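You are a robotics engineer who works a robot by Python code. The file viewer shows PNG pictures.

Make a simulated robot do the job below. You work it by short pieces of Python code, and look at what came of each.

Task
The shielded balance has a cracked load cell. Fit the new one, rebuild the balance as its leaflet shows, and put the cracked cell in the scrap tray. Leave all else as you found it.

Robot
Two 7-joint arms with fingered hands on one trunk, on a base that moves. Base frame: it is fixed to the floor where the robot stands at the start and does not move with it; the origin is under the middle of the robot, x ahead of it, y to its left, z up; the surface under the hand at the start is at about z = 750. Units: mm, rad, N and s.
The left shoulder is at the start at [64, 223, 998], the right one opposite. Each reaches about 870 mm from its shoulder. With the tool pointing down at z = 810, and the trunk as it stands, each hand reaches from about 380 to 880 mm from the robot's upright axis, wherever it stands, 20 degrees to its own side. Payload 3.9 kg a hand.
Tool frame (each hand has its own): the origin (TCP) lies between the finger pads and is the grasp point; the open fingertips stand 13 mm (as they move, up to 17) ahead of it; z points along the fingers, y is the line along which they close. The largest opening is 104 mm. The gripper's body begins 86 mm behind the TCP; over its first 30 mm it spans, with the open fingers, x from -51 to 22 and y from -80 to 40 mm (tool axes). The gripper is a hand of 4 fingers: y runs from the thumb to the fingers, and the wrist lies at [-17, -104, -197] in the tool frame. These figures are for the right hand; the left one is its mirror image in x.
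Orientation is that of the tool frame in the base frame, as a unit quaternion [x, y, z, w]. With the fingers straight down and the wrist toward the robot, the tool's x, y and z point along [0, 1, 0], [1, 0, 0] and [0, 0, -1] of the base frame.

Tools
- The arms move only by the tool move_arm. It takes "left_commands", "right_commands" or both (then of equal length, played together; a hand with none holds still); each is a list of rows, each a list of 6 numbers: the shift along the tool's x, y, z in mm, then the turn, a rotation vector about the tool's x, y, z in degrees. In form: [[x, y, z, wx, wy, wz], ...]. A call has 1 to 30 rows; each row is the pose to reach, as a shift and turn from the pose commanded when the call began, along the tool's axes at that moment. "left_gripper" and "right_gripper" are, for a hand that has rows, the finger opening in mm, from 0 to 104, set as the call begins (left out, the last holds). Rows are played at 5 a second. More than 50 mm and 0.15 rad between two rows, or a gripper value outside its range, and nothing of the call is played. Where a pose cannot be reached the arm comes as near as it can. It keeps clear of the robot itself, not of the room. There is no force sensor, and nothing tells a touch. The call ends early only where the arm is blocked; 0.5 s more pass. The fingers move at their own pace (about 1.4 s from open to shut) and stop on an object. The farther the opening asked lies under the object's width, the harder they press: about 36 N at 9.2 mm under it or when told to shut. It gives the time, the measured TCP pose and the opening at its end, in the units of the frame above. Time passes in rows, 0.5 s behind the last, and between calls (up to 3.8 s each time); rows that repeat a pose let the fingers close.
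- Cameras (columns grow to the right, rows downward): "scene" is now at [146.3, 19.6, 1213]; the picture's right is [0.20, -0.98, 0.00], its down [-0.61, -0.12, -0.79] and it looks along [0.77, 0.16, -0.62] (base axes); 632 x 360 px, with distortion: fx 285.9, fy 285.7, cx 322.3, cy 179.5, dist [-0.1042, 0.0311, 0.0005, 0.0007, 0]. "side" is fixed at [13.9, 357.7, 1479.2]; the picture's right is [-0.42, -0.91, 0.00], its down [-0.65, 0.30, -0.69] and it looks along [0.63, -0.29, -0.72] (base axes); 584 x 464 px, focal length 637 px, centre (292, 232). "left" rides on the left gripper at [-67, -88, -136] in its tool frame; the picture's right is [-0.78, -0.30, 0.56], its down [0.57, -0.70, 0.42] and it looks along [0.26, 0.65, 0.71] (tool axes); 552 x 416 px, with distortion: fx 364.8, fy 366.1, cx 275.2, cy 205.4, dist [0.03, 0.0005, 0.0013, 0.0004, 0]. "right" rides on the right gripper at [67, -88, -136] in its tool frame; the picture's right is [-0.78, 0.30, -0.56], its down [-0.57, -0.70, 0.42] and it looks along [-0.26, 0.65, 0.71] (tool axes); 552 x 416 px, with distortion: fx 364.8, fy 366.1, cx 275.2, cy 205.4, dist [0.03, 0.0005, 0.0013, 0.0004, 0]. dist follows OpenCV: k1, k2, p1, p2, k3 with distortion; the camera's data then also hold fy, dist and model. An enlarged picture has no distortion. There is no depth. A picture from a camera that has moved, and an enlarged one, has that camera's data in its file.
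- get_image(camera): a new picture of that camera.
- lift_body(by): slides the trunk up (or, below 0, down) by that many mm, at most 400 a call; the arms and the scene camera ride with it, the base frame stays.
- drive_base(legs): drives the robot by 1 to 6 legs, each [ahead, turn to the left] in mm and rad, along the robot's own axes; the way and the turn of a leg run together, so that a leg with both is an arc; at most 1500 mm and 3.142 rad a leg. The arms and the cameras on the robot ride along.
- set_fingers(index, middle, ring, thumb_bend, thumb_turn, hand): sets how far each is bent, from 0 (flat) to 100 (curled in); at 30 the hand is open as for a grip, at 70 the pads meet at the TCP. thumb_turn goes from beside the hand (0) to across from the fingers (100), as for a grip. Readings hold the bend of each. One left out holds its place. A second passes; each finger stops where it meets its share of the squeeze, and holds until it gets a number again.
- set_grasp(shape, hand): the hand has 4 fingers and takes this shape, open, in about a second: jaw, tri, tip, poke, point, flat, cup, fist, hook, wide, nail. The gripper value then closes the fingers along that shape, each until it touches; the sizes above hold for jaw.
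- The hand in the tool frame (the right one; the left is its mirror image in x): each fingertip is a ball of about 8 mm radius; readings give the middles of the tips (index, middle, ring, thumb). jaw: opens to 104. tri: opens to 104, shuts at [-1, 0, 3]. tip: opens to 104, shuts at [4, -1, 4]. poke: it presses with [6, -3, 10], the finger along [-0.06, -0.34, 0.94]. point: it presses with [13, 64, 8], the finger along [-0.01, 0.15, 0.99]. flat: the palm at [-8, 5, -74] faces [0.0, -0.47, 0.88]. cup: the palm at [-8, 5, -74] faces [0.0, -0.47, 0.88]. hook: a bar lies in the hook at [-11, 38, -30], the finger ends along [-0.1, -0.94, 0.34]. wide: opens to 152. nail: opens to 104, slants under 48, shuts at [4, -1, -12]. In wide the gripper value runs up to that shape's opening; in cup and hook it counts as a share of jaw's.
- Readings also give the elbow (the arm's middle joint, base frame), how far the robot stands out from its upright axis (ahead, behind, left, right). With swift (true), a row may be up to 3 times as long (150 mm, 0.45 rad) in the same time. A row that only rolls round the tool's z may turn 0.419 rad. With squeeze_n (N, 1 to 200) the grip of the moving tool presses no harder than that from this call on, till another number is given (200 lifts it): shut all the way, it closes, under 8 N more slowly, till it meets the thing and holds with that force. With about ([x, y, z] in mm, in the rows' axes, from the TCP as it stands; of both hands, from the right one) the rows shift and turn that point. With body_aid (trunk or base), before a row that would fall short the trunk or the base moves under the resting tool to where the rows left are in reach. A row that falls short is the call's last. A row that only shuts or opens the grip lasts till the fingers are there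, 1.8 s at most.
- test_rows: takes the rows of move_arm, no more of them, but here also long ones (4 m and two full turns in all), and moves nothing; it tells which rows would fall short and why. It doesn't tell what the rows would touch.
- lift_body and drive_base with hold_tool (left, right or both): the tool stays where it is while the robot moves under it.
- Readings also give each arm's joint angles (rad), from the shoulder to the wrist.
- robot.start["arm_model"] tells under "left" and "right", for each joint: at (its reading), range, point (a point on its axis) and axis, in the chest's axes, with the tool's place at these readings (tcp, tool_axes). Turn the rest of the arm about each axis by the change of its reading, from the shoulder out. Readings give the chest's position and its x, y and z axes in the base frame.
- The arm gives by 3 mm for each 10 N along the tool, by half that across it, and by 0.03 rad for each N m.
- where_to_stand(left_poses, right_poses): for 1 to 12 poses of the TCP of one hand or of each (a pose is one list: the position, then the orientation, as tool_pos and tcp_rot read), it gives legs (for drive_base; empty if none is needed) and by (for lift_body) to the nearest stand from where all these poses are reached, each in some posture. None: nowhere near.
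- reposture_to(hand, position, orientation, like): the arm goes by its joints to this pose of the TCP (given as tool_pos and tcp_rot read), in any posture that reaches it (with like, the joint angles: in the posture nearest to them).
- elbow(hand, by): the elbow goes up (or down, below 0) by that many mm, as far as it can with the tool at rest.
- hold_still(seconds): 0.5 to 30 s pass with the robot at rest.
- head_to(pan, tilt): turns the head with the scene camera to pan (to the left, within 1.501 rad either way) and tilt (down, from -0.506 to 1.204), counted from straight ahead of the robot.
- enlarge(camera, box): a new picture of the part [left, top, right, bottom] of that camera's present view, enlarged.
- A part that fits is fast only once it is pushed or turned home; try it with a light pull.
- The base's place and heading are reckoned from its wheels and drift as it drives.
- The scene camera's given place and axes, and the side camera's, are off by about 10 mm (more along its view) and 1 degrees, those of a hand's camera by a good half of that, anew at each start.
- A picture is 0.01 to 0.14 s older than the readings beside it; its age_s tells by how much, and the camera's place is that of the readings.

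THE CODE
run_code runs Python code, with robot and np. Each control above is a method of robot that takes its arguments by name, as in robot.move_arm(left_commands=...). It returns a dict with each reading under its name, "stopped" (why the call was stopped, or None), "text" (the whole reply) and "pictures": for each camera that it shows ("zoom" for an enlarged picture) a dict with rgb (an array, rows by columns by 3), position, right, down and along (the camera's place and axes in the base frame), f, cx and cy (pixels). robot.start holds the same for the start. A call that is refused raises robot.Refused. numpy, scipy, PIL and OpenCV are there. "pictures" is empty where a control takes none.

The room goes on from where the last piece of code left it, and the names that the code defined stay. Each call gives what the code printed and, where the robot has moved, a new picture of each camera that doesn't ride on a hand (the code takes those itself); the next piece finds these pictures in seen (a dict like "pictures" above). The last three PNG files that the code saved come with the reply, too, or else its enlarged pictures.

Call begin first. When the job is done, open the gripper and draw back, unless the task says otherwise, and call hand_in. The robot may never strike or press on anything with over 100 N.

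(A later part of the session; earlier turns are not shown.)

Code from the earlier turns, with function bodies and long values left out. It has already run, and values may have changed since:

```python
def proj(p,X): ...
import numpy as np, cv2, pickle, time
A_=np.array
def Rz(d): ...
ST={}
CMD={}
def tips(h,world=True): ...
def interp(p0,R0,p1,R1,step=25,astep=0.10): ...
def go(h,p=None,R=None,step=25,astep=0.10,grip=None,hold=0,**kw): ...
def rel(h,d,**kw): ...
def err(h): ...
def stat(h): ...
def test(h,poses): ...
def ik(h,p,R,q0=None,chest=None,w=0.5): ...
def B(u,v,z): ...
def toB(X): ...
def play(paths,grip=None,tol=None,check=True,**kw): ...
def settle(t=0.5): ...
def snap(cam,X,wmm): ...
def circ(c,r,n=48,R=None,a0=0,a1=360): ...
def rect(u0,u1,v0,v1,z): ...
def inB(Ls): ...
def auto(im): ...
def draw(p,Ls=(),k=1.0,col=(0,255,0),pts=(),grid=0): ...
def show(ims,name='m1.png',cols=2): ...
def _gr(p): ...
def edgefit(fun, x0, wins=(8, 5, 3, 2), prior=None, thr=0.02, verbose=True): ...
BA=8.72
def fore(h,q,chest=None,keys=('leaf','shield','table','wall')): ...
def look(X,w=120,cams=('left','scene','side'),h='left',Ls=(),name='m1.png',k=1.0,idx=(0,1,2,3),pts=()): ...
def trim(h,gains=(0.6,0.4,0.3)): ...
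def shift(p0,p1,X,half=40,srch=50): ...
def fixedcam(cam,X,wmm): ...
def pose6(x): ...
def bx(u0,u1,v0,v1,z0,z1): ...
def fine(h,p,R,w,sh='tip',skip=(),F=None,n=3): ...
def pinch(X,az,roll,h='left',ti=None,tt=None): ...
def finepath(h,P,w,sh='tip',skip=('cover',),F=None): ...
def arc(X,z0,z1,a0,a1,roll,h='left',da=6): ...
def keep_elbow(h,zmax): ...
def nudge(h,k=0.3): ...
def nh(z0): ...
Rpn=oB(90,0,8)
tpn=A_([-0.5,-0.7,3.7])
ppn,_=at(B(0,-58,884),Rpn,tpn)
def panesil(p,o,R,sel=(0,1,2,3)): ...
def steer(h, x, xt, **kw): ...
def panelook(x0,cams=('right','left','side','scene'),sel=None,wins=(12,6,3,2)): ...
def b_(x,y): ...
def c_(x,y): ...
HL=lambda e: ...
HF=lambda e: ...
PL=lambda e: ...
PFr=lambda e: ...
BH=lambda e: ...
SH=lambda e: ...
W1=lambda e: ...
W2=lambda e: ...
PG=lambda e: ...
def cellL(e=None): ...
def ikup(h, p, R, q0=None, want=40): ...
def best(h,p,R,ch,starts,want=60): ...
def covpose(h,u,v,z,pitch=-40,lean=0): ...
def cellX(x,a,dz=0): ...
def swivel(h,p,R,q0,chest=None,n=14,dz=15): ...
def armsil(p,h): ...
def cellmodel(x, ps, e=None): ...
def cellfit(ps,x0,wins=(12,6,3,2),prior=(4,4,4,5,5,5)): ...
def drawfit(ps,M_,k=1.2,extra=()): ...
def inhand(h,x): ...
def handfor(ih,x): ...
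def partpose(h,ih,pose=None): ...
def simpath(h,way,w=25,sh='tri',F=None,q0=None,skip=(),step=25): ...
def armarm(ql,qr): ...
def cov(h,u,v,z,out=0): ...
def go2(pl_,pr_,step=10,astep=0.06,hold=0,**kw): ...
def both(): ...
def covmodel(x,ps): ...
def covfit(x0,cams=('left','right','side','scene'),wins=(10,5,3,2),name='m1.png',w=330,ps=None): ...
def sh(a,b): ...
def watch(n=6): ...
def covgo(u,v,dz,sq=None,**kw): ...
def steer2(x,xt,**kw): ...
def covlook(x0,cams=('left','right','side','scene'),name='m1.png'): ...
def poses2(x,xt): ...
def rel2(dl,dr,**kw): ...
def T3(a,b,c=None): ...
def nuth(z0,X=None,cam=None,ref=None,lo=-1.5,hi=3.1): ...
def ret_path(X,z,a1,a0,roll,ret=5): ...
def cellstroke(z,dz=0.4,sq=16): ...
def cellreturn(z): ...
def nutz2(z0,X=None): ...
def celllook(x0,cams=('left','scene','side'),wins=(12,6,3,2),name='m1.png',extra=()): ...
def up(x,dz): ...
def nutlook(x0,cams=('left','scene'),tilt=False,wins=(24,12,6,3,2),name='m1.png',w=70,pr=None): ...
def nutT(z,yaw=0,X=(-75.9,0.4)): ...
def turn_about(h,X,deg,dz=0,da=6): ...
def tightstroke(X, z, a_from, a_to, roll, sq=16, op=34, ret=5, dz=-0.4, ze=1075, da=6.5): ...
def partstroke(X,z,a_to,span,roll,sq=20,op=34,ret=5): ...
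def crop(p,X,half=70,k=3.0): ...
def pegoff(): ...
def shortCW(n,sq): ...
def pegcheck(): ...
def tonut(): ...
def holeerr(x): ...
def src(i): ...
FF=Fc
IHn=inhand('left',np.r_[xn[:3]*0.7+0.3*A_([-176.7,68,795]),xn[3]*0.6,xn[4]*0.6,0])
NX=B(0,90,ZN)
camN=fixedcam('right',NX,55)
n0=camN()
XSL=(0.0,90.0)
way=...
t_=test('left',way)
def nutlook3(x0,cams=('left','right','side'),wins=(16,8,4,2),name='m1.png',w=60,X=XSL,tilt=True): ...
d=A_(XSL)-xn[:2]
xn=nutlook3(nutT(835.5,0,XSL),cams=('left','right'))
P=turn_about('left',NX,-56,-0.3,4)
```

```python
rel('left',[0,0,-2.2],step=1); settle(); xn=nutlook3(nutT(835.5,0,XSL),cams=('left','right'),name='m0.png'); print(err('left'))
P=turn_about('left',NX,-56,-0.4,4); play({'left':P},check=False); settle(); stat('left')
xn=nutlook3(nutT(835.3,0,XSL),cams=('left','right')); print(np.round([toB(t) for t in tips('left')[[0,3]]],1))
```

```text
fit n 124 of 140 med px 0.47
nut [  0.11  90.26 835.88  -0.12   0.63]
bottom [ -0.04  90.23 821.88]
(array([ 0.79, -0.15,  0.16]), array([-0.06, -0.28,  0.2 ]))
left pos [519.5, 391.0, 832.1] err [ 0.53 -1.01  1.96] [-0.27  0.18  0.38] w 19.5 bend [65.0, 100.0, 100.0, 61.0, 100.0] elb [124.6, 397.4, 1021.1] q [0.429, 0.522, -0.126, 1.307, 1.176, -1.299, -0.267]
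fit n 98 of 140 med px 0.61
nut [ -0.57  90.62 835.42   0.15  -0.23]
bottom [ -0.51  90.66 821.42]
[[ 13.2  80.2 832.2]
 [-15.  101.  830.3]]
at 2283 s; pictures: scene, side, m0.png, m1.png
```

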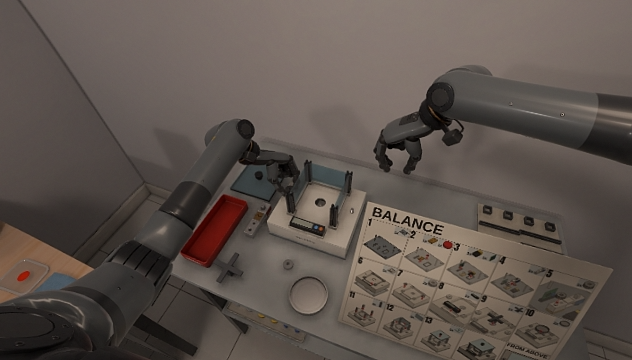

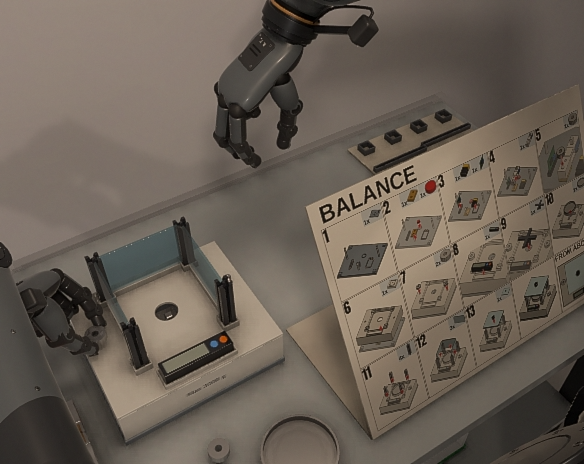

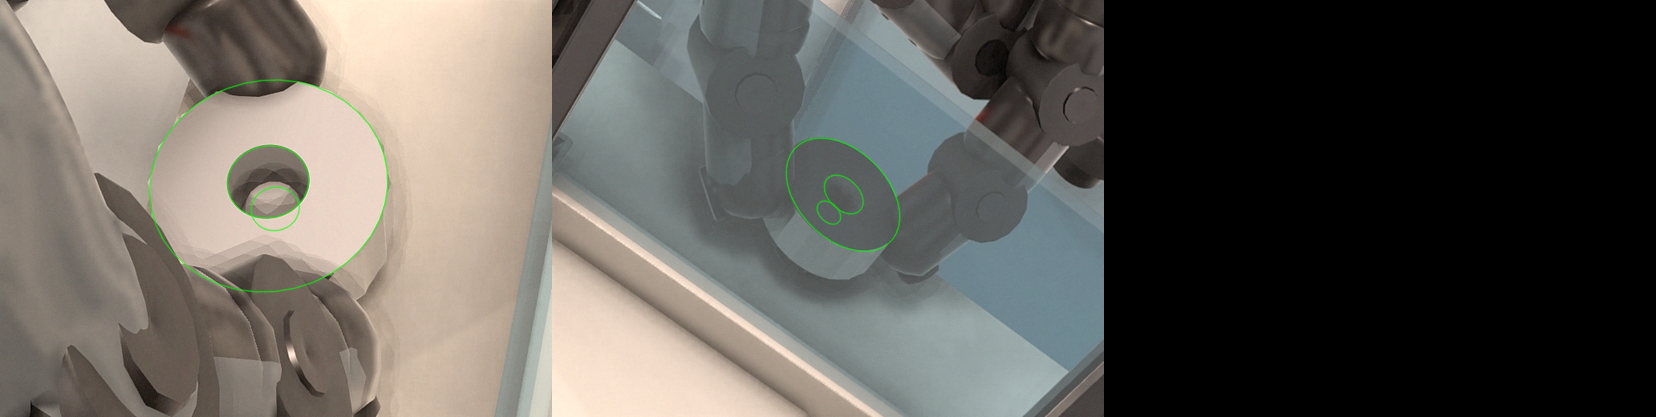

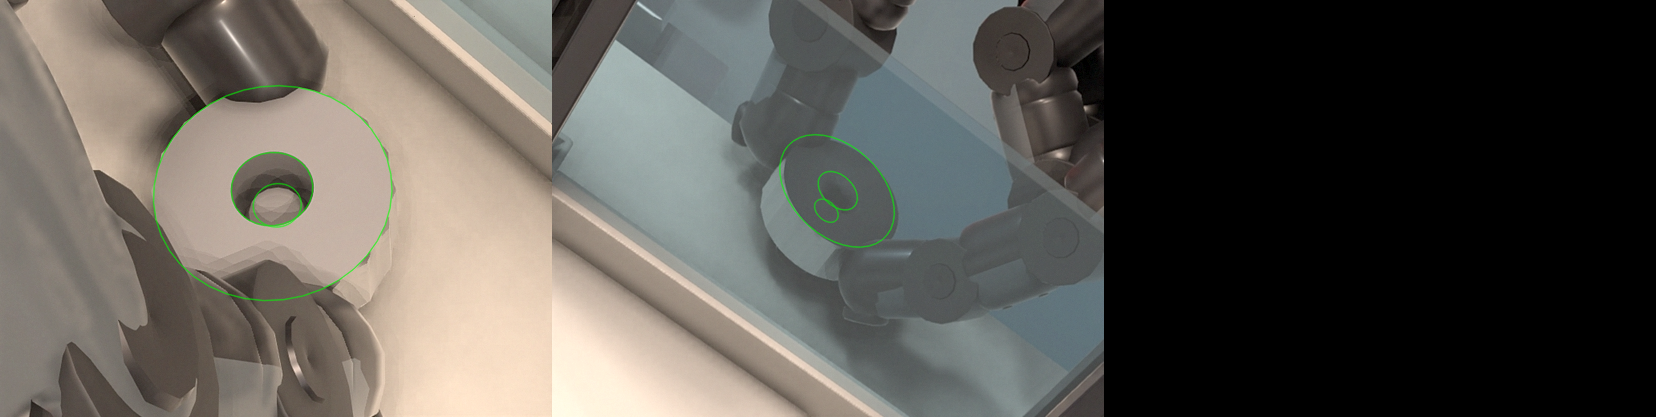

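```python
go('left',grip=36); settle()
AL0,AL1,RLc=-34,24,-28
go('left',*pinch([NX[0],NX[1],831.5],AL0,RLc),step=2); keep_elbow('left',985); settle()
def nutH(z0,X,cam,rs=((4.3,28),(12.57,48))):
    p=cam()
    def m(x): return [(p,circ(A_([X[0],X[1],x[0]])+x[1]*p['right']*[1,1,0],r,n)) for r,n in rs]
    x=edgefit(m,[z0,0],wins=(7,4,2),prior=[1.5,0.6],thr=0.008,verbose=False); return round(float(x[0]),2),round(float(x[1]),2),p,[l for _,l in m(x)]
h_,d_,p,L_=nutH(835.6,NX,camN); HL=[h_]; print(h_,d_); ims=[draw(p,L_,1)]
for k in range(3):
    z=HL[-1]-4.2; r=tightstroke(NX,z,AL1,AL0,RLc,sq=14,op=36,ret=2,dz=-0.3,ze=985,da=6); settle()
    h_,d_,p,L_=nutH(HL[-1]-0.2,NX,camN); HL.append(h_); print(len(HL),h_,d_,r,ST['left_joint angles'][:3])
    if r[0]<15 or r[1]<14: break
show(ims+[draw(p,L_,1),draw(snap('left',NX,70),[],1)],cols=3)
```

```text
836.09 0.54
2 835.33 -0.13 (22.9, 22.9, [-0.13, -0.32, 0.15], -0.04, 1009.6) [0.422, 0.391, 0.031]
3 835.22 -0.15 (22.5, 22.2, [0.77, 0.08, 0.41], -0.02, 1005.2) [0.426, 0.377, 0.049]
4 833.97 0.42 (22.2, 21.3, [0.77, -0.42, -0.18], 0.03, 1011.3) [0.424, 0.398, 0.024]
at 2316 s; pictures: scene, side, m1.png
```

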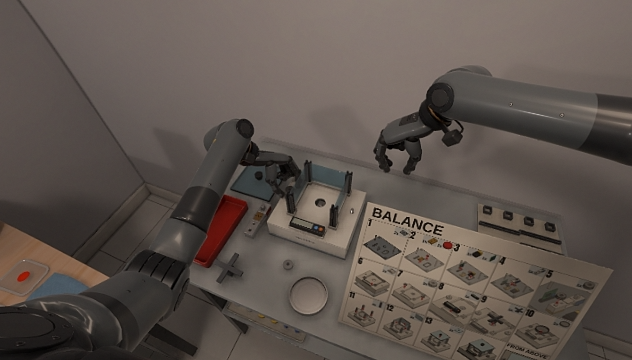

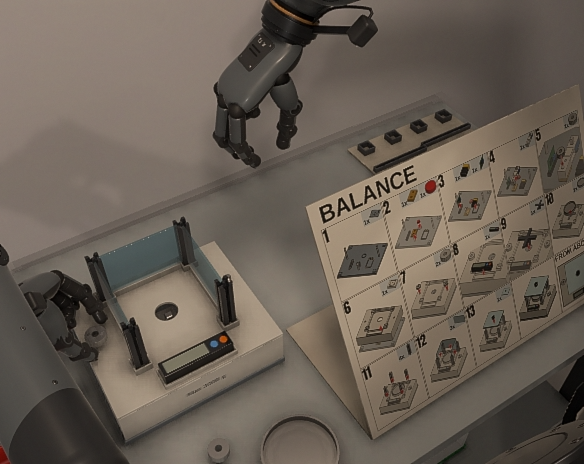

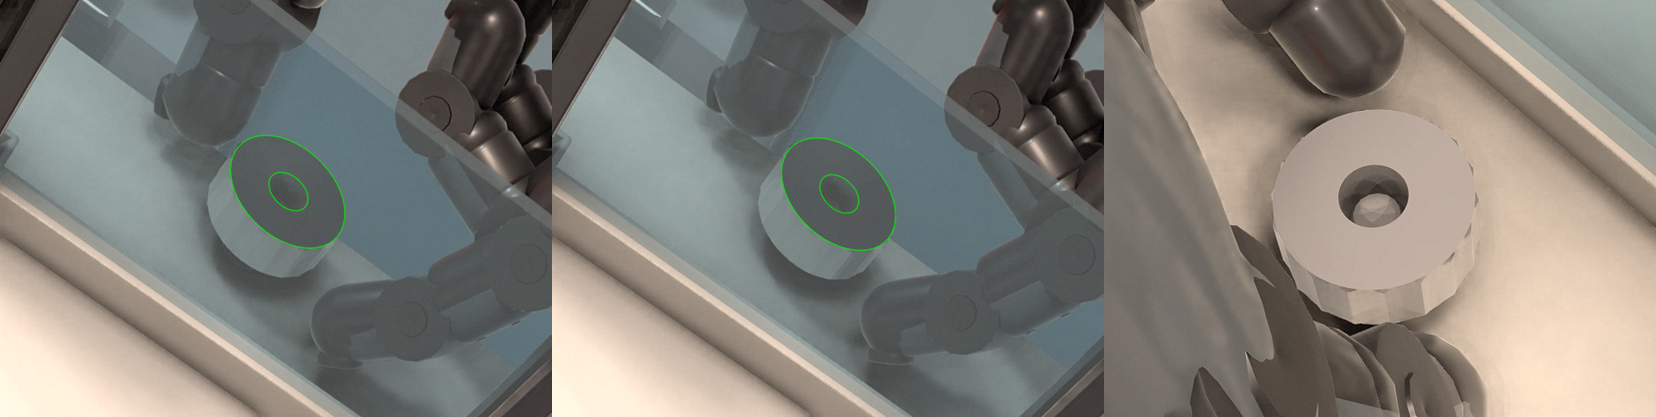

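```python
def mkH(cam,X,ref,Xs):
    def f(z0):
        p=cam()
        for k in('position','right','down','along'): p[k]=ref[k]
        s_,c=shift(ref,p,Xs,half=22,srch=12); p=dict(p); p['cx']=ref['cx']+s_[0]; p['cy']=ref['cy']+s_[1]
        def m(x): return [(p,circ(A_([X[0],X[1],x[0]])+x[1]*p['right']*[1,1,0],r,n)) for r,n in((4.3,28),(12.57,48))]
        x=edgefit(m,[z0,0],wins=(6,3,2),prior=[1.5,0.15],thr=0.008,verbose=False); return round(float(x[0]),2),np.round(s_,1).tolist(),p,[l for _,l in m(x)]
    return f
print(proj(n0,A_([B(-38,70,816),B(-40,61,824),B(-48,66,824)])))
def mkH(cam,X,ref):
    def f(z0):
        p=cam()
        for k in('position','right','down','along'): p[k]=ref[k]
        def m(x): return [(p,circ(A_([X[0],X[1],x[0]])+x[1]*p['right']*[1,1,0],r,n)) for r,n in((4.3,28),(12.57,48))]
        x=edgefit(m,[z0,0],wins=(6,3,2),prior=[1.5,0.15],thr=0.008,verbose=False); return round(float(x[0]),2),round(float(x[1]),2),p,[l for _,l in m(x)]
    return f
HLf=mkH(camN,NX,n0); h_,d_,p,L_=HLf(835.0); print(h_,d_); HL=[h_]
def screw(n,Hf,HH,X,a1,a0,roll,op,ret,ze,zoff=-4.0,zmin=827.0,sq=14,stop=831.1):
    for k in range(n):
        z=max(zmin,HH[-1]+zoff); r=tightstroke(X,z,a1,a0,roll,sq=sq,op=op,ret=ret,dz=-0.3,ze=ze,da=6); settle(0.5)
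        h_,d_,p,L_=Hf(HH[-1]-0.2); HH.append(h_); print(len(HH),h_,d_,r,ST['left_joint angles'][:3])
        if r[0]<15 or r[1]<14 or h_<stop or abs(h_-HH[-2])>1.0: break
    return p,L_
p,L_=screw(8,HLf,HL,NX,AL1,AL0,RLc,36,2,1000)
show([draw(p,L_,1),draw(snap('left',NX,70),[],1)],cols=2)
```

```text
[[ 45.07 200.37]
 [ 33.75 199.19]
 [  6.91 156.32]]
835.37 -0.7
2 835.0 -0.75 (18.7, 18.9, [0.57, 0.08, 0.67], -0.09, 1004.2) [0.438, 0.335, 0.098]
3 834.78 -0.73 (23.5, 22.5, [1.67, 0.48, -0.36], -0.19, 1002.9) [0.452, 0.274, 0.175]
4 834.66 -0.81 (21.5, 19.5, [0.67, -0.02, 0.26], -0.08, 1003.0) [0.443, 0.307, 0.133]
5 834.51 -0.74 (22.8, 22.2, [0.07, 0.78, 0.18], -0.21, 1000.2) [0.454, 0.265, 0.183]
6 834.16 -0.64 (22.4, 22.0, [-0.23, 0.08, -0.47], -0.13, 1002.0) [0.449, 0.284, 0.157]
7 834.08 -0.7 (24.7, 24.4, [-0.43, -0.42, 0.38], 0.2, 1005.0) [0.433, 0.316, 0.119]
8 833.81 -0.68 (21.9, 21.9, [0.07, 0.58, -1.64], -0.06, 1004.2) [0.445, 0.3, 0.14]
9 833.55 -0.71 (22.0, 21.6, [-0.03, 0.08, 0.73], 0.04, 1002.2) [0.45, 0.26, 0.19]
at 2396 s; pictures: scene, side, m1.png
```

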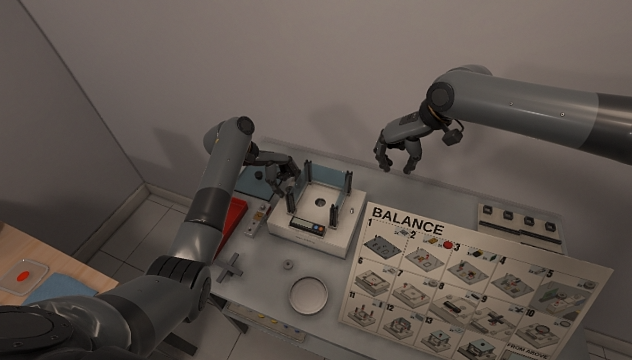

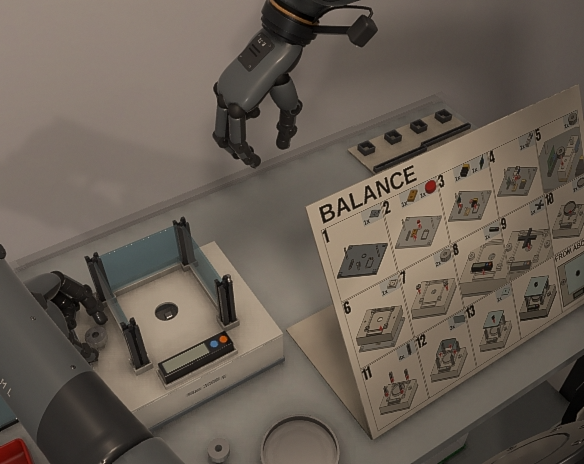

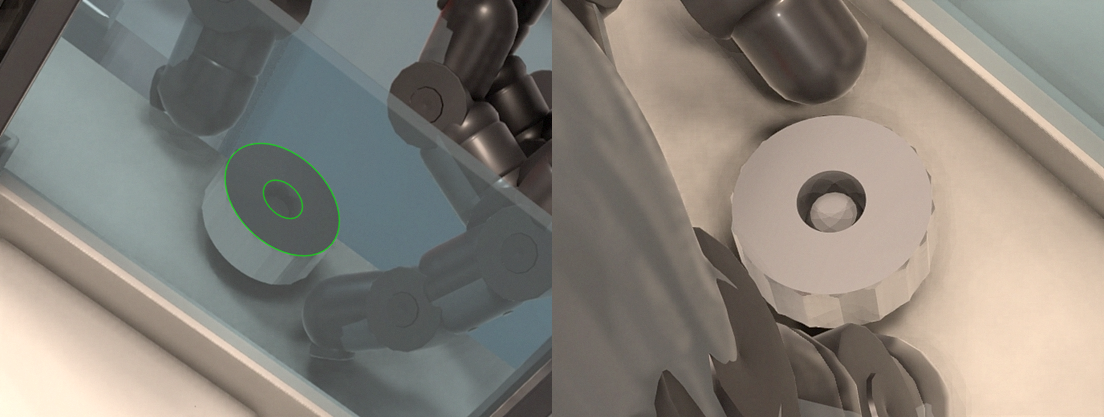

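```python
p,L_=screw(11,HLf,HL,NX,AL1,AL0,RLc,36,2,1000,stop=831.25)
show([draw(p,L_,1),draw(snap('left',NX,70),[],1)],cols=2)
```

```text
10 833.3 -0.74 (22.1, 20.7, [-0.03, -0.22, 0.79], 0.07, 1002.7) [0.435, 0.325, 0.108]
11 833.25 -0.83 (19.7, 18.4, [0.27, -0.02, 0.24], -0.2, 1004.9) [0.442, 0.316, 0.119]
12 832.86 -0.71 (20.3, 21.1, [-0.63, -0.32, -0.21], 0.01, 1004.8) [0.428, 0.347, 0.084]
13 832.68 -0.73 (18.7, 18.8, [-1.53, 0.68, -0.92], -0.0, 1006.2) [0.428, 0.349, 0.079]
14 832.65 -0.74 (17.2, 17.2, [0.87, -0.02, -0.84], 0.23, 1004.1) [0.44, 0.304, 0.136]
15 832.39 -0.82 (20.5, 18.7, [0.47, -0.22, 0.09], -0.09, 1003.2) [0.445, 0.311, 0.126]
16 832.24 -0.83 (20.6, 21.0, [0.67, -0.42, 1.15], -0.06, 1003.6) [0.445, 0.288, 0.154]
17 832.05 -0.7 (18.6, 17.2, [1.57, -0.62, 1.7], -0.3, 1001.6) [0.464, 0.236, 0.215]
18 831.73 -0.69 (19.3, 18.6, [0.67, -0.52, 0.29], -0.03, 1002.0) [0.457, 0.258, 0.192]
19 831.46 -0.73 (22.2, 20.1, [1.77, -0.82, 0.41], 0.09, 1005.7) [0.433, 0.333, 0.093]
20 831.32 -0.69 (20.4, 19.5, [0.87, -0.12, 1.78], 0.29, 1008.1) [0.44, 0.314, 0.122]
at 2503 s; pictures: scene, side, m1.png
```

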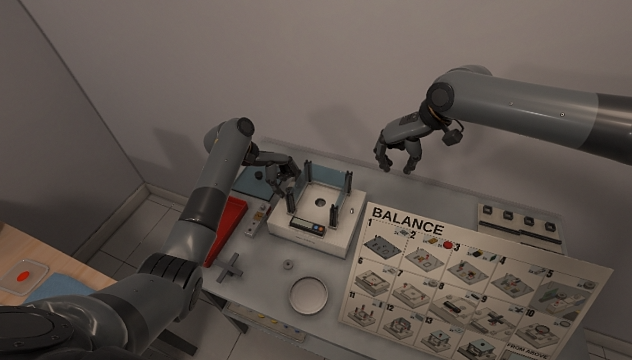

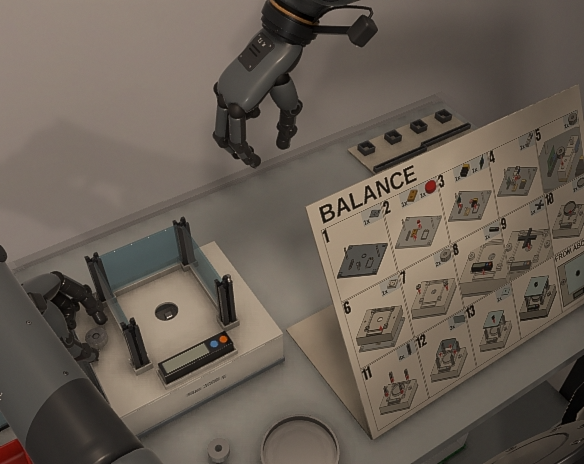

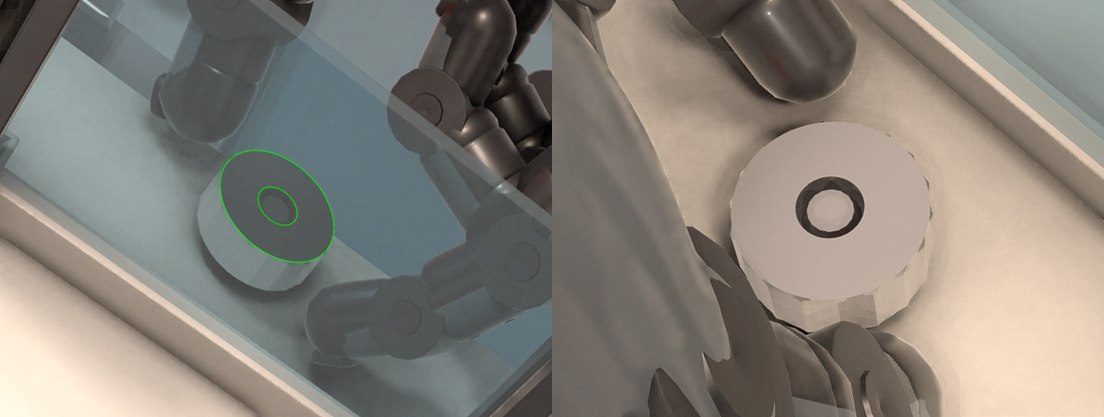

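```python
camB=fixedcam('scene',B(-60,-60,816),160); b0=camB()
def balshift():
    b=camB(); return [np.round(shift(b0,b,X_,half=16,srch=10)[0],1).tolist() for X_ in(B(-121,-113,816),B(-58,-58,825))]
for k in range(4):
    p,L_=screw(1,HLf,HL,NX,AL1,AL0,RLc,36,2,1000,sq=16,zmin=827.2); print(balshift())
    if len(HL)>22 and HL[-3]-HL[-1]<0.15: break
show([draw(p,L_,1),draw(snap('left',NX,70),[],1),draw(camB(),[],1)],cols=3)
```

```text
21 831.22 -0.73 (22.8, 20.0, [1.77, 0.28, 0.82], 0.08, 1005.3) [0.435, 0.344, 0.084]
[[-0.0, -0.1], [-0.1, 0.3]]
22 830.98 -0.74 (18.8, 16.7, [1.77, 2.88, -0.28], 0.22, 1006.5) [0.429, 0.365, 0.061]
[[-0.0, -0.1], [-0.0, -0.1]]
23 831.15 -0.7 (22.2, 21.7, [-0.53, -2.82, -0.56], 0.04, 1003.0) [0.443, 0.302, 0.134]
[[-0.0, -0.1], [-0.1, 0.5]]
at 2533 s; pictures: scene, side, m1.png
```

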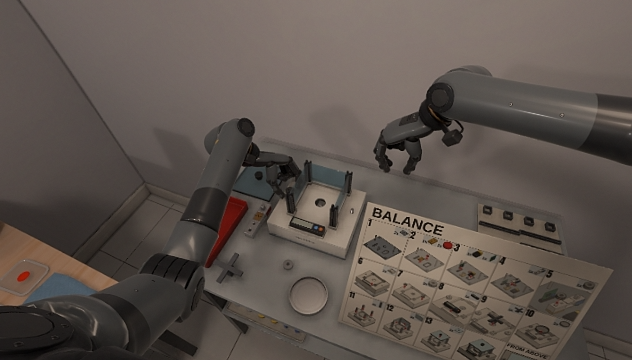

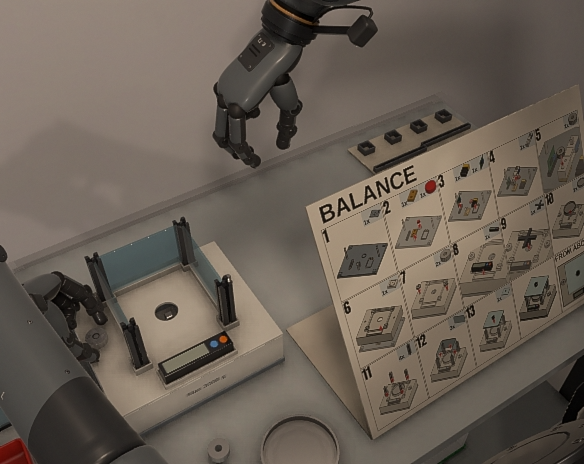

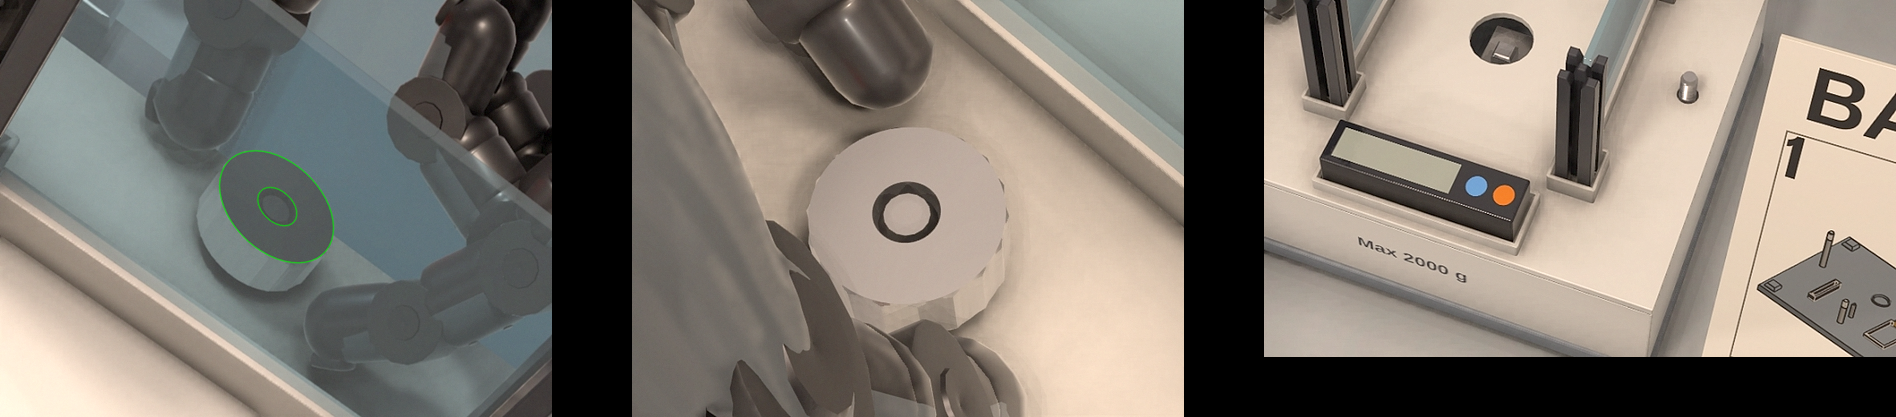

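```python
def snugtest(X,z,a0,span,roll,sq,op,ret,cam,Hf,HH,Xc):
    pa=cam(); partstroke(X,z,a0,span,roll,sq=sq,op=op,ret=ret); h_,d_,pb,L_=Hf(HH[-1]); HH.append(h_)
    c=proj(pb,A_([Xc]))[0].astype(int); r=85
    cr=lambda p:cv2.resize(auto(p['rgb'][max(0,c[1]-r):c[1]+r,max(0,c[0]-r):c[0]+r]),None,fx=2.4,fy=2.4,interpolation=cv2.INTER_CUBIC)
    print(h_,d_,balshift()); return [cr(pa),cr(pb)]
ims=snugtest(NX,827.2,AL0,33,RLc,24,36,2,camN,HLf,HL,B(0,90,824))
ims+=snugtest(NX,827.2,AL0,33,RLc,28,36,2,camN,HLf,HL,B(0,90,824))[1:]
show(ims,cols=3)
```

```text
w 17.8 16.0 twist 0.22 0.2 0.06 [-0.63 -2.72 -0.06]
831.06 -0.7 [[0.0, -0.3], [-0.1, -0.1]]
Traceback (most recent call last):
  File "code225", line 6, in <module>
    ims=snugtest(NX,827.2,AL0,33,RLc,24,36,2,camN,HLf,HL,B(0,90,824))
  File "code225", line 5, in snugtest
    print(h_,d_,balshift()); return [cr(pa),cr(pb)]
                                     ~~^^^^
  File "code225", line 4, in <lambda>
    cr=lambda p:cv2.resize(auto(p['rgb'][max(0,c[1]-r):c[1]+r,max(0,c[0]-r):c[0]+r]),None,fx=2.4,fy=2.4,interpolation=cv2.INTER_CUBIC)
                                               ~^^^
IndexError: invalid index to scalar variable.
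at 2541 s; pictures: scene, side, 3459_zoom.png, 3466_zoom.png, 3467_zoom.png
```

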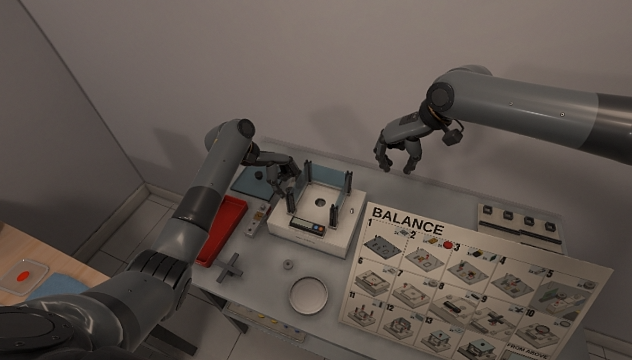

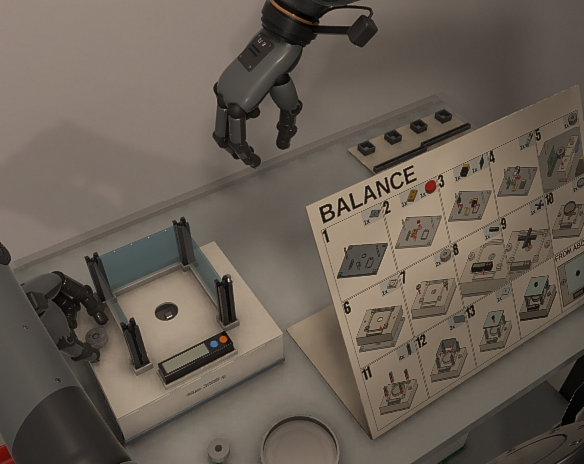

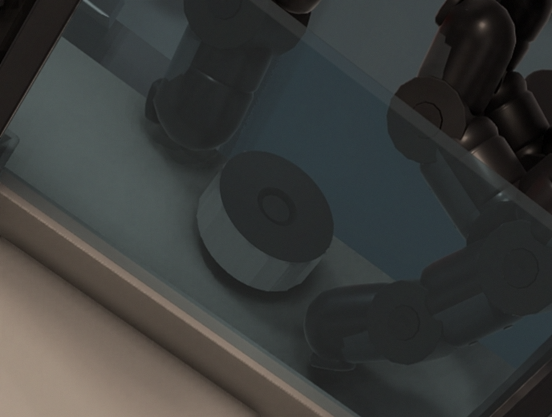

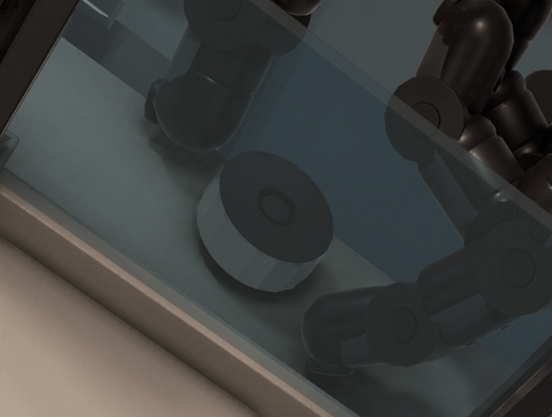

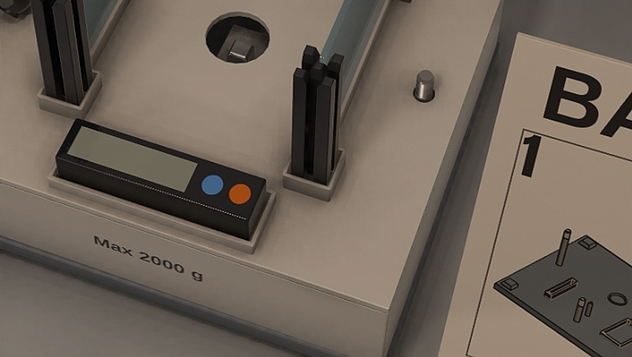

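```python
def cropat(p,Xc,r=85,k=2.4):
    c=np.ravel(proj(p,A_(Xc))).astype(int); return cv2.resize(auto(p['rgb'][max(0,c[1]-r):c[1]+r,max(0,c[0]-r):c[0]+r]),None,fx=k,fy=k,interpolation=cv2.INTER_CUBIC)
def snugtest(X,z,a0,span,roll,sq,op,ret,cam,Hf,HH,Xc):
    pa=cam(); nudge('left',0.15); play({'left':ret_path(X,z,a0,a0+span,roll,ret)},check=False); nudge('left',0.3)
    go('left',*pinch([X[0],X[1],z],a0+span,roll)); go('left',grip=0,squeeze_n=sq); settle(); w0=ST['left_width']; t0=np.round([toB(t) for t in tips('left')[[0,3]]],1); l0=snap('left',Xc,60)
    play({'left':arc(X,z,z,a0+span,a0,roll,da=4)},check=False); settle(); w1=ST['left_width']; t1=np.round([toB(t) for t in tips('left')[[0,3]]],1); l1=snap('left',Xc,60); e=err('left')
    go('left',grip=op); settle(); h_,d_,pb,L_=Hf(HH[-1]); HH.append(h_)
    print('w',w0,w1,t0.tolist(),t1.tolist(),e); print(h_,d_,balshift()); return [cropat(pa,Xc),cropat(pb,Xc),draw(l0,[],1),draw(l1,[],1)]
ims=snugtest(NX,827.2,AL0,33,RLc,28,36,2,camN,HLf,HL,B(0,90,824))
show(ims,cols=2)
```

```text
w 14.2 13.9 [[17.7, 87.4, 826.1], [-17.8, 91.7, 825.6]] [[13.9, 81.1, 825.0], [-15.3, 101.7, 825.6]] (array([-0.13,  1.48, -1.46]), array([-0.26, -0.04,  0.31]))
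830.76 -0.47 [[0.0, -0.3], [-0.0, -0.1]]
at 2550 s; pictures: scene, side, m1.png
```

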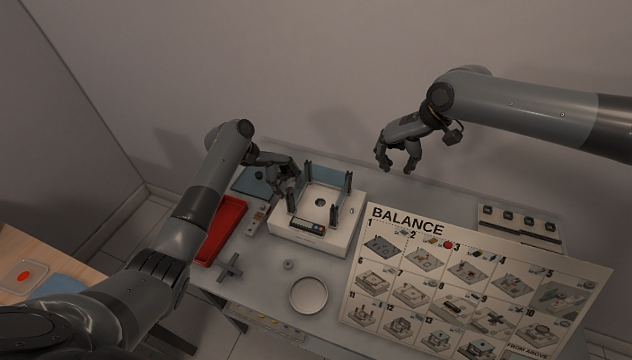

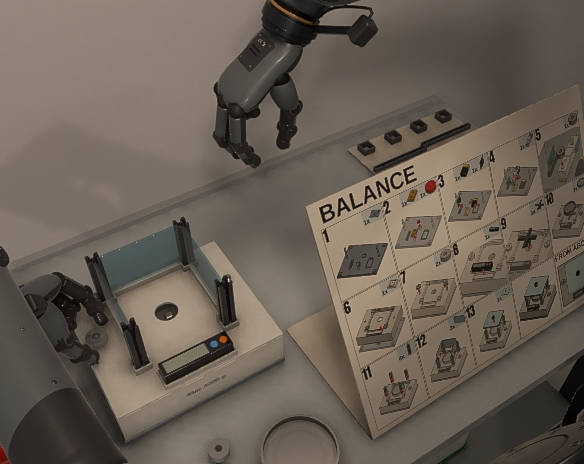

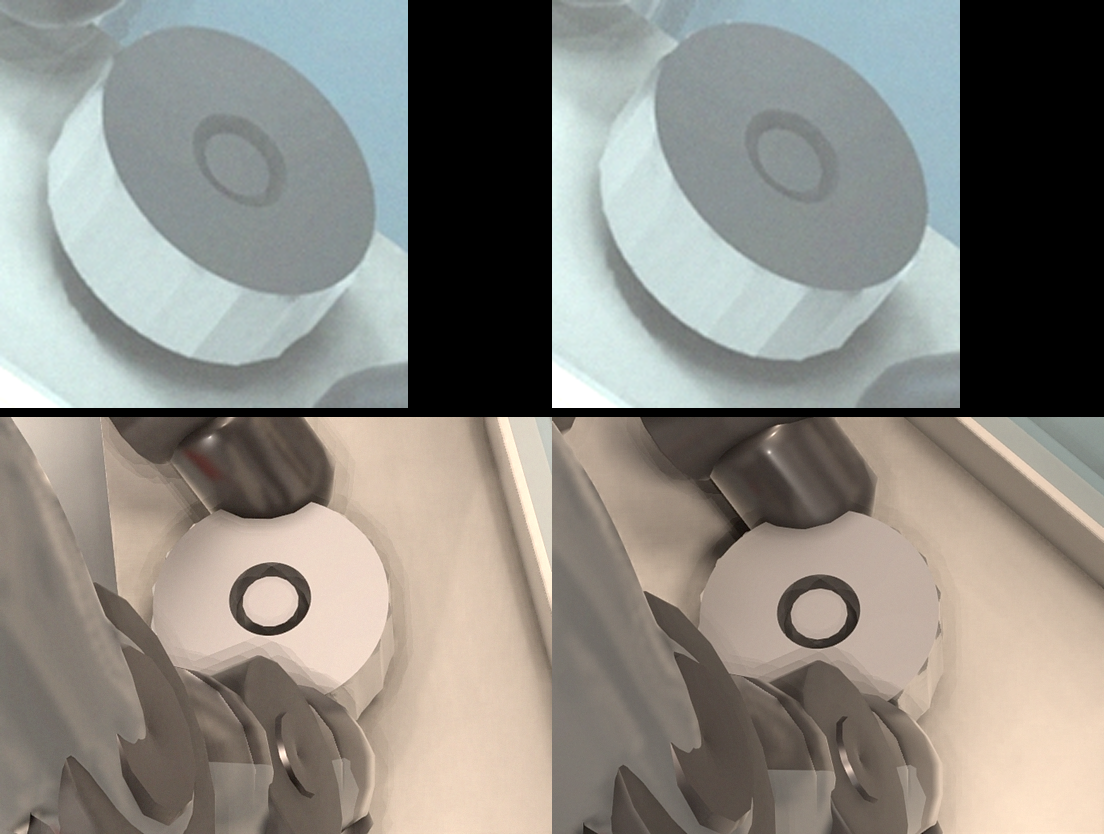

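```python
def band(p,X,z,a0,span=100,r=12.7):
    ang=np.radians(np.arange(a0-span/2,a0+span/2,0.5)); g=_gr(p).mean(2); rows=[]
    for dz in np.arange(-10,-2.9,0.5):
        P=np.c_[X[0]+r*np.cos(ang),X[1]+r*np.sin(ang),np.full(len(ang),z+dz)]; uv=proj(p,P).astype(np.float32); rows.append(cv2.remap(g,uv[None,:,0],uv[None,:,1],1)[0])
    return np.degrees(ang),np.array(rows)
def camfix(cam,ref):
    p=cam()
    for k in('position','right','down','along'): p[k]=ref[k]
    return p
def trackstroke(X,z,a0,span,roll,sq,op,ret,cam,ref,Xv,step=6,bspan=130):
    az0=np.degrees(np.arctan2(*(ref['position']-X)[[1,0]])); out=[]
    f=lambda: out.append(band(camfix(cam,ref),Xv,830.8,az0,bspan)[1].mean(0))
    f(); nudge('left',0.15); play({'left':ret_path(X,z,a0,a0+span,roll,ret)},check=False); nudge('left',0.3)
    go('left',*pinch([X[0],X[1],z],a0+span,roll)); go('left',grip=0,squeeze_n=sq); settle(); f(); W=[ST['left_width']]
    for a in np.arange(a0+span,a0+0.1,-step):
        play({'left':arc(X,z,z,a,a-step,roll,da=3)},check=False); settle(); f(); W.append(ST['left_width'])
    go('left',grip=op); settle(); f(); print(W,err('left'),balshift())
    O=np.array(out); from scipy.ndimage import gaussian_filter1d as gf
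    Hh=O-gf(O,12,axis=1); im=np.clip(128+Hh/np.percentile(np.abs(Hh),95)*110,0,255).astype(np.uint8)
    im=cv2.resize(im,None,fx=4,fy=34,interpolation=cv2.INTER_NEAREST); return np.dstack([im]*3)
NXv=NX-0.6*n0['right']*[1,1,0]
im=trackstroke(NX,827.4,AL0,36,RLc,28,36,2,camN,n0,NXv); h_,d_,p,L_=HLf(830.8); HL.append(h_); print(h_,d_)
show([im],cols=1)
```

```text
[18.8, 19.2, 19.2, 19.3, 19.7, 19.5, 18.5] (array([ 0.17,  0.68, -0.76]), array([ 0.14,  0.07, -0.08])) [[-0.1, -0.6], [-0.1, -0.1]]
831.06 -0.67
at 2564 s; pictures: scene, side, m1.png
```

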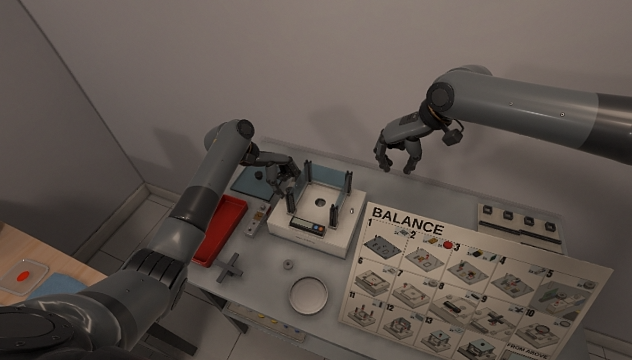

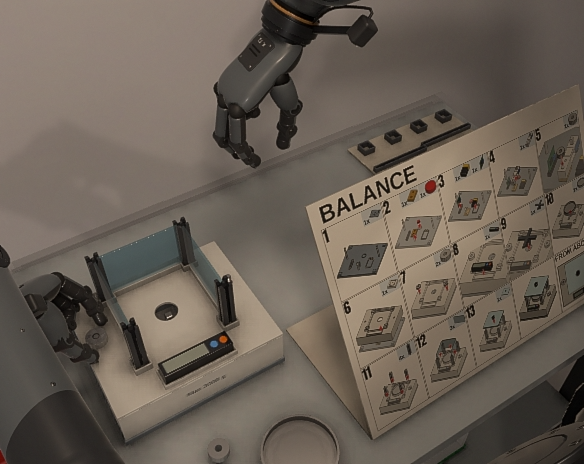

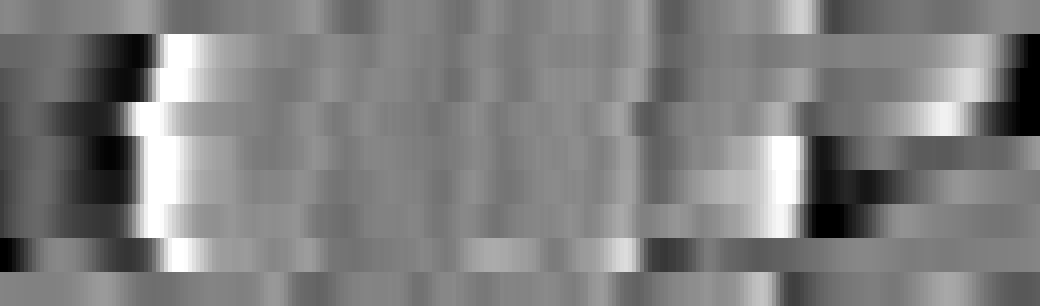

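```python
P=[pinch([NX[0],NX[1],836],AL0,RLc),pinch([NX[0],NX[1],848],-20,RLc)]; p1=(B(-10,125,880),P[-1][1])
print(finepath('left',interp(*CMD['left'],*P[0],3)+interp(*P[0],*P[1],3)+interp(*P[1],*p1,5),36,'tip',skip=('cover',),F=FF))
go('left',*P[0],step=4); go('left',*P[1],step=6,astep=0.06); go('left',*p1,step=12)
FF['nutLs']=bx(-13,13,77,103,816,831)
XR_=B(-174.1,21.4,765)
for az in (-64,-50,-35,-20,-5,10):
    pg=pinch([XR_[0],XR_[1],762],az,2); q_,e=ik('left',*pg,A_(ST['left_joint angles']))
    print(az,fine('left',*pg,33,'tip',F=FF,skip=('nutR',),n=3),round(e,1),np.round(q_,2))
```

```text
(7.8, 'railL')
-64 [(12.3, 'cover'), (14.9, 'pan'), (17.6, 'disp')] 0.0 [-0.23  0.53 -0.28  2.04  0.85 -1.09 -0.73]
-50 [(14.4, 'cover'), (19.7, 'disp'), (20.8, 'pan')] 0.0 [-0.3   0.47 -0.3   2.08  0.62 -0.99 -0.47]
-35 [(19.3, 'cover'), (24.7, 'disp'), (26.5, 'pan')] 0.0 [-0.37  0.35 -0.32  2.1   0.32 -0.95 -0.22]
-20 [(19.4, 'cover'), (26.8, 'disp'), (27.9, 'pan')] 0.0 [-0.43  0.21 -0.35  2.08  0.02 -0.94  0.03]
-5 [(17.3, 'cover'), (19.3, 'pan'), (24.6, 'disp')] 0.0 [-0.46  0.1  -0.38  2.04 -0.28 -0.94  0.33]
10 [(11.1, 'pan'), (17.8, 'cover'), (24.8, 'disp')] 0.0 [-0.43  0.14 -0.46  1.99 -0.51 -1.03  0.75]
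at 2568 s; pictures: scene, side
```

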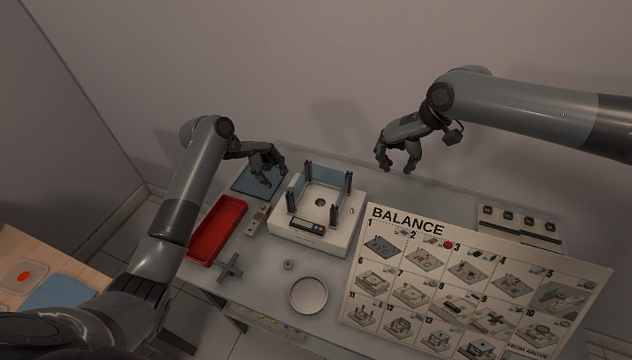

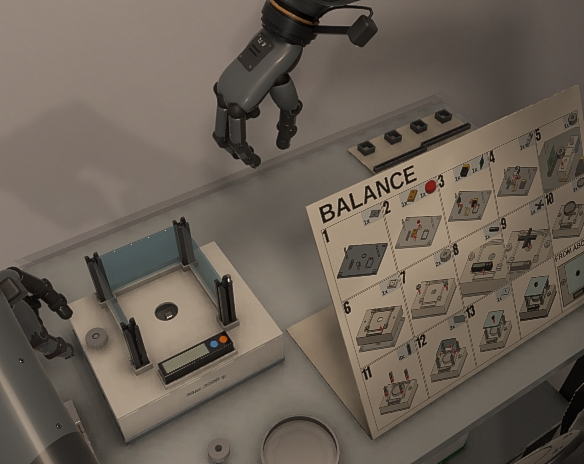

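```python
AZp,RO=-45,2
Rq=pinch(XR_,AZp,RO)[1]
way=[(B(-60,150,910),CMD['left'][1]),(B(-170,110,910),Rq),pinch([XR_[0],XR_[1],860],AZp,RO),pinch([XR_[0],XR_[1],784],AZp,RO)]
simpath('left',way,w=34,sh='tip',F=FF,skip=('nutR',),step=10); t_=test('left',way); print(t_[:60]); assert t_.startswith('every')
go('left',*way[0],step=18,grip=33); go('left',*way[1],step=18); go('left',*way[2],step=18); keep_elbow('left',1000); go('left',*way[3],step=12); trim('left',(0.6,0.3)); stat('left')
xn=nutlook([-174.1,21.4,765,0,0]); print(np.round([toB(t) for t in tips('left')[[0,3]]],1))
```

```text
[-60. 150. 910.] e 0.0 lim 0.51 fore (154, 'shield') hand (43.7, 'nutLs') [ 0.17  0.47  0.2   1.77  1.02 -1.5  -0.01] [-457.  157.  992.]
[-170.  110.  910.] e 0.0 lim 0.17 fore (187, 'shield') hand (47.4, 'post-11') [-0.26  0.51  0.09  2.34  0.85 -1.39 -0.41] [-589.  152.  990.]
[-171.   24.  863.] e 0.0 lim 0.16 fore (158, 'shield') hand (49.5, 'disp') [-0.3   0.41 -0.21  2.34  0.54 -1.26 -0.32] [-599.  115.  975.]
[-171.   24.  787.] e 0.0 lim 0.2 fore (125, 'shield') hand (16.7, 'cover') [-0.34  0.38 -0.26  2.15  0.51 -1.07 -0.42] [-609.  103.  974.]
every row is in reach
left fingertips at the last pose, as n
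left pos [356.5, 295.6, 787.9] err [-0.1  -0.15  0.45] [0.27 0.08 0.11] w 33.3 bend [58.0, 93.0, 95.0, 57.0, 100.0] elb [-89.5, 310.5, 974.6] q [-0.34, 0.386, -0.271, 2.152, 0.508, -1.059, -0.41]
fit n 134 of 140 med px 0.44
nut [-174.13   21.29  765.41    0.     -0.  ]
[[-157.3    3.6  784.5]
 [-192.    38.   783.7]]
at 2577 s; pictures: scene, side, m1.png
```

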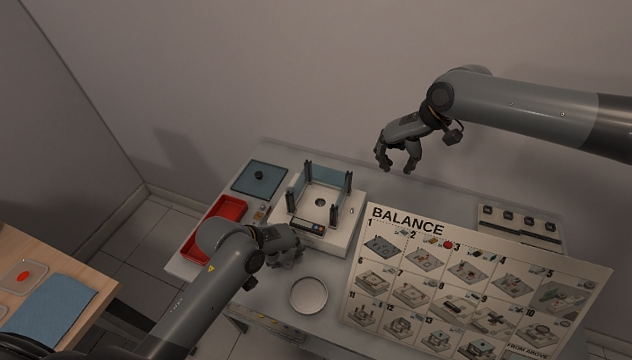

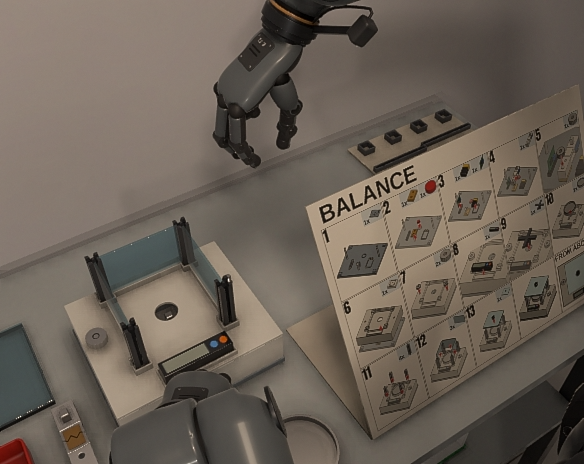

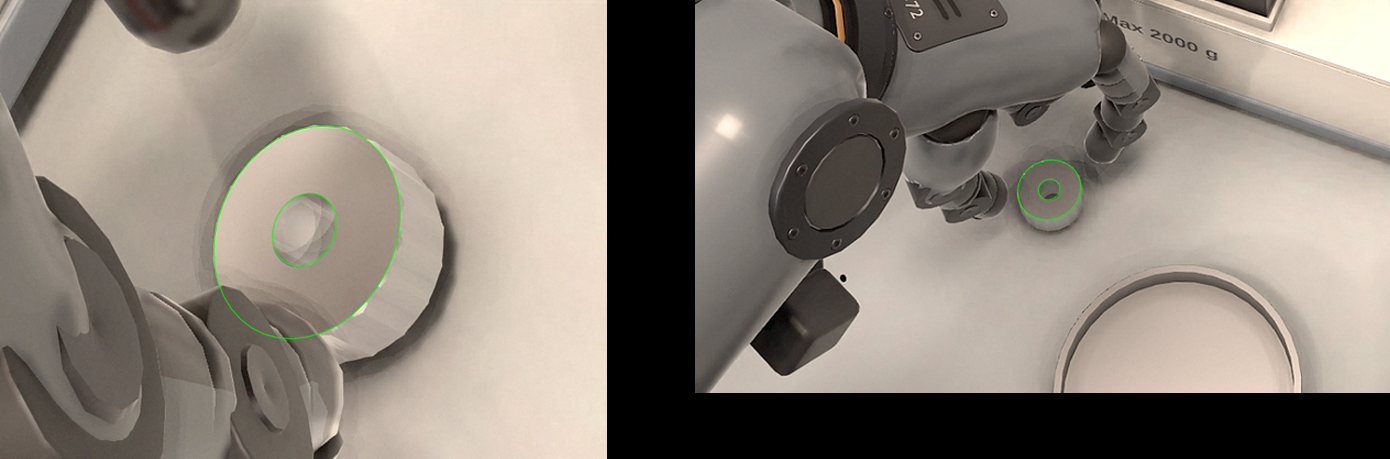

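```python
go('left',*pinch([XR_[0],XR_[1],771],AZp,RO),step=5); go('left',*pinch([XR_[0],XR_[1],762.0],AZp,RO),step=3); settle(); print(np.round([toB(t) for t in tips('left')[[0,3]]],1))
go('left',grip=0,squeeze_n=14); settle(); print(ST['left_width'],np.round([toB(t) for t in tips('left')[[0,3]]],1))
assert ST['left_width']>17
IHn=inhand('left',[-174.1,21.3,765.4,0,0,0]); FF.pop('nutR')
rel('left',[0,0,10],step=3); rel('left',[0,0,20],step=8); settle(); stat('left')
xn=nutlook(partpose('left',IHn)[:5],tilt=True,name='m0.png'); xp=partpose('left',IHn); print(np.round(xp,2))
IHn=inhand('left',np.r_[xn[:3]*0.7+0.3*xp[:3],xn[3]*0.6,xn[4]*0.6,0])
go('left',*handfor(IHn,nutT(900,0,(-175,90))),step=15)
print(toB(ppn),tpn)
wayR=[(ppn+[0,0,70],Rpn),(ppn+[0,0,22],Rpn),(ppn,Rpn)]
simpath('right',wayR,w=26,sh='tri',F=FF,skip=('paneR',),step=10); t_=test('right',wayR); print(t_[:60]); assert t_.startswith('every')
go('right',*wayR[0],step=15); go('right',*wayR[1],step=10); trim('right'); stat('right'); print(np.round([toB(t) for t in tips('right')],1),fore('right',ST['right_joint angles']))
ps=look(B(0,-58,895),130,cams=('right','scene','side'),h='right',Ls=inB(rect(-54,54,-59.5,-56.5,894)),k=1.1,idx=(0,1,3))
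```

```text
[[-157.7    4.6  761.1]
 [-192.4   39.   760.3]]
19.4 [[-162.9   10.1  760.2]
 [-184.8   36.6  761.3]]
left pos [356.8, 298.9, 793.3] err [ 0.2   3.15 -2.15] [ 0.23 -0.08  0.11] w 19.2 bend [63.0, 100.0, 100.0, 62.0, 100.0] elb [-89.6, 311.0, 972.7] q [-0.34, 0.387, -0.257, 2.168, 0.515, -1.079, -0.412]
fit n 129 of 140 med px 0.52
nut [-173.16   23.89  794.22    0.54    0.85]
[-174.1   21.3  795.4    0.     0.     0. ]
[  0.02 -57.3  887.73] [-0.5 -0.7  3.7]
[  0. -57. 958.] e 0.0 lim 0.84 fore (127, 'leaf') hand (61.4, 'post1-1') [ 1.44  0.52 -1.41  1.31  2.02 -0.88 -0.56] [-164. -433. 1236.]
[  0. -57. 910.] e 0.0 lim 0.85 fore (103, 'leaf') hand (34.9, 'post1-1') [ 1.38  0.46 -1.44  1.23  2.   -0.84 -0.62] [-167. -422. 1210.]
[  0. -57. 888.] e 0.0 lim 0.83 fore (86, 'leaf') hand (16.5, 'post1-1') [ 1.34  0.43 -1.44  1.19  1.99 -0.83 -0.65] [-169. -416. 1197.]
every row is in reach
right fingertips at the last pose, as 
right pos [538.1, 241.6, 909.8] err [-0.11  0.48  0.07] [-0.07  0.04  0.25] w 25.5 bend [60.0, 60.0, 95.0, 60.0, 100.0] elb [427.5, -145.3, 1207.4] q [1.363, 0.457, -1.419, 1.225, 1.979, -0.85, -0.618]
[[ -9.1 -37.2 906.2]
 [ 10.7 -36.7 904.6]
 [ 36.7 -63.7 959.9]
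 [ -0.1 -79.2 907.6]] (102, 'leaf')
at 2592 s; pictures: scene, side, m0.png, m1.png
```

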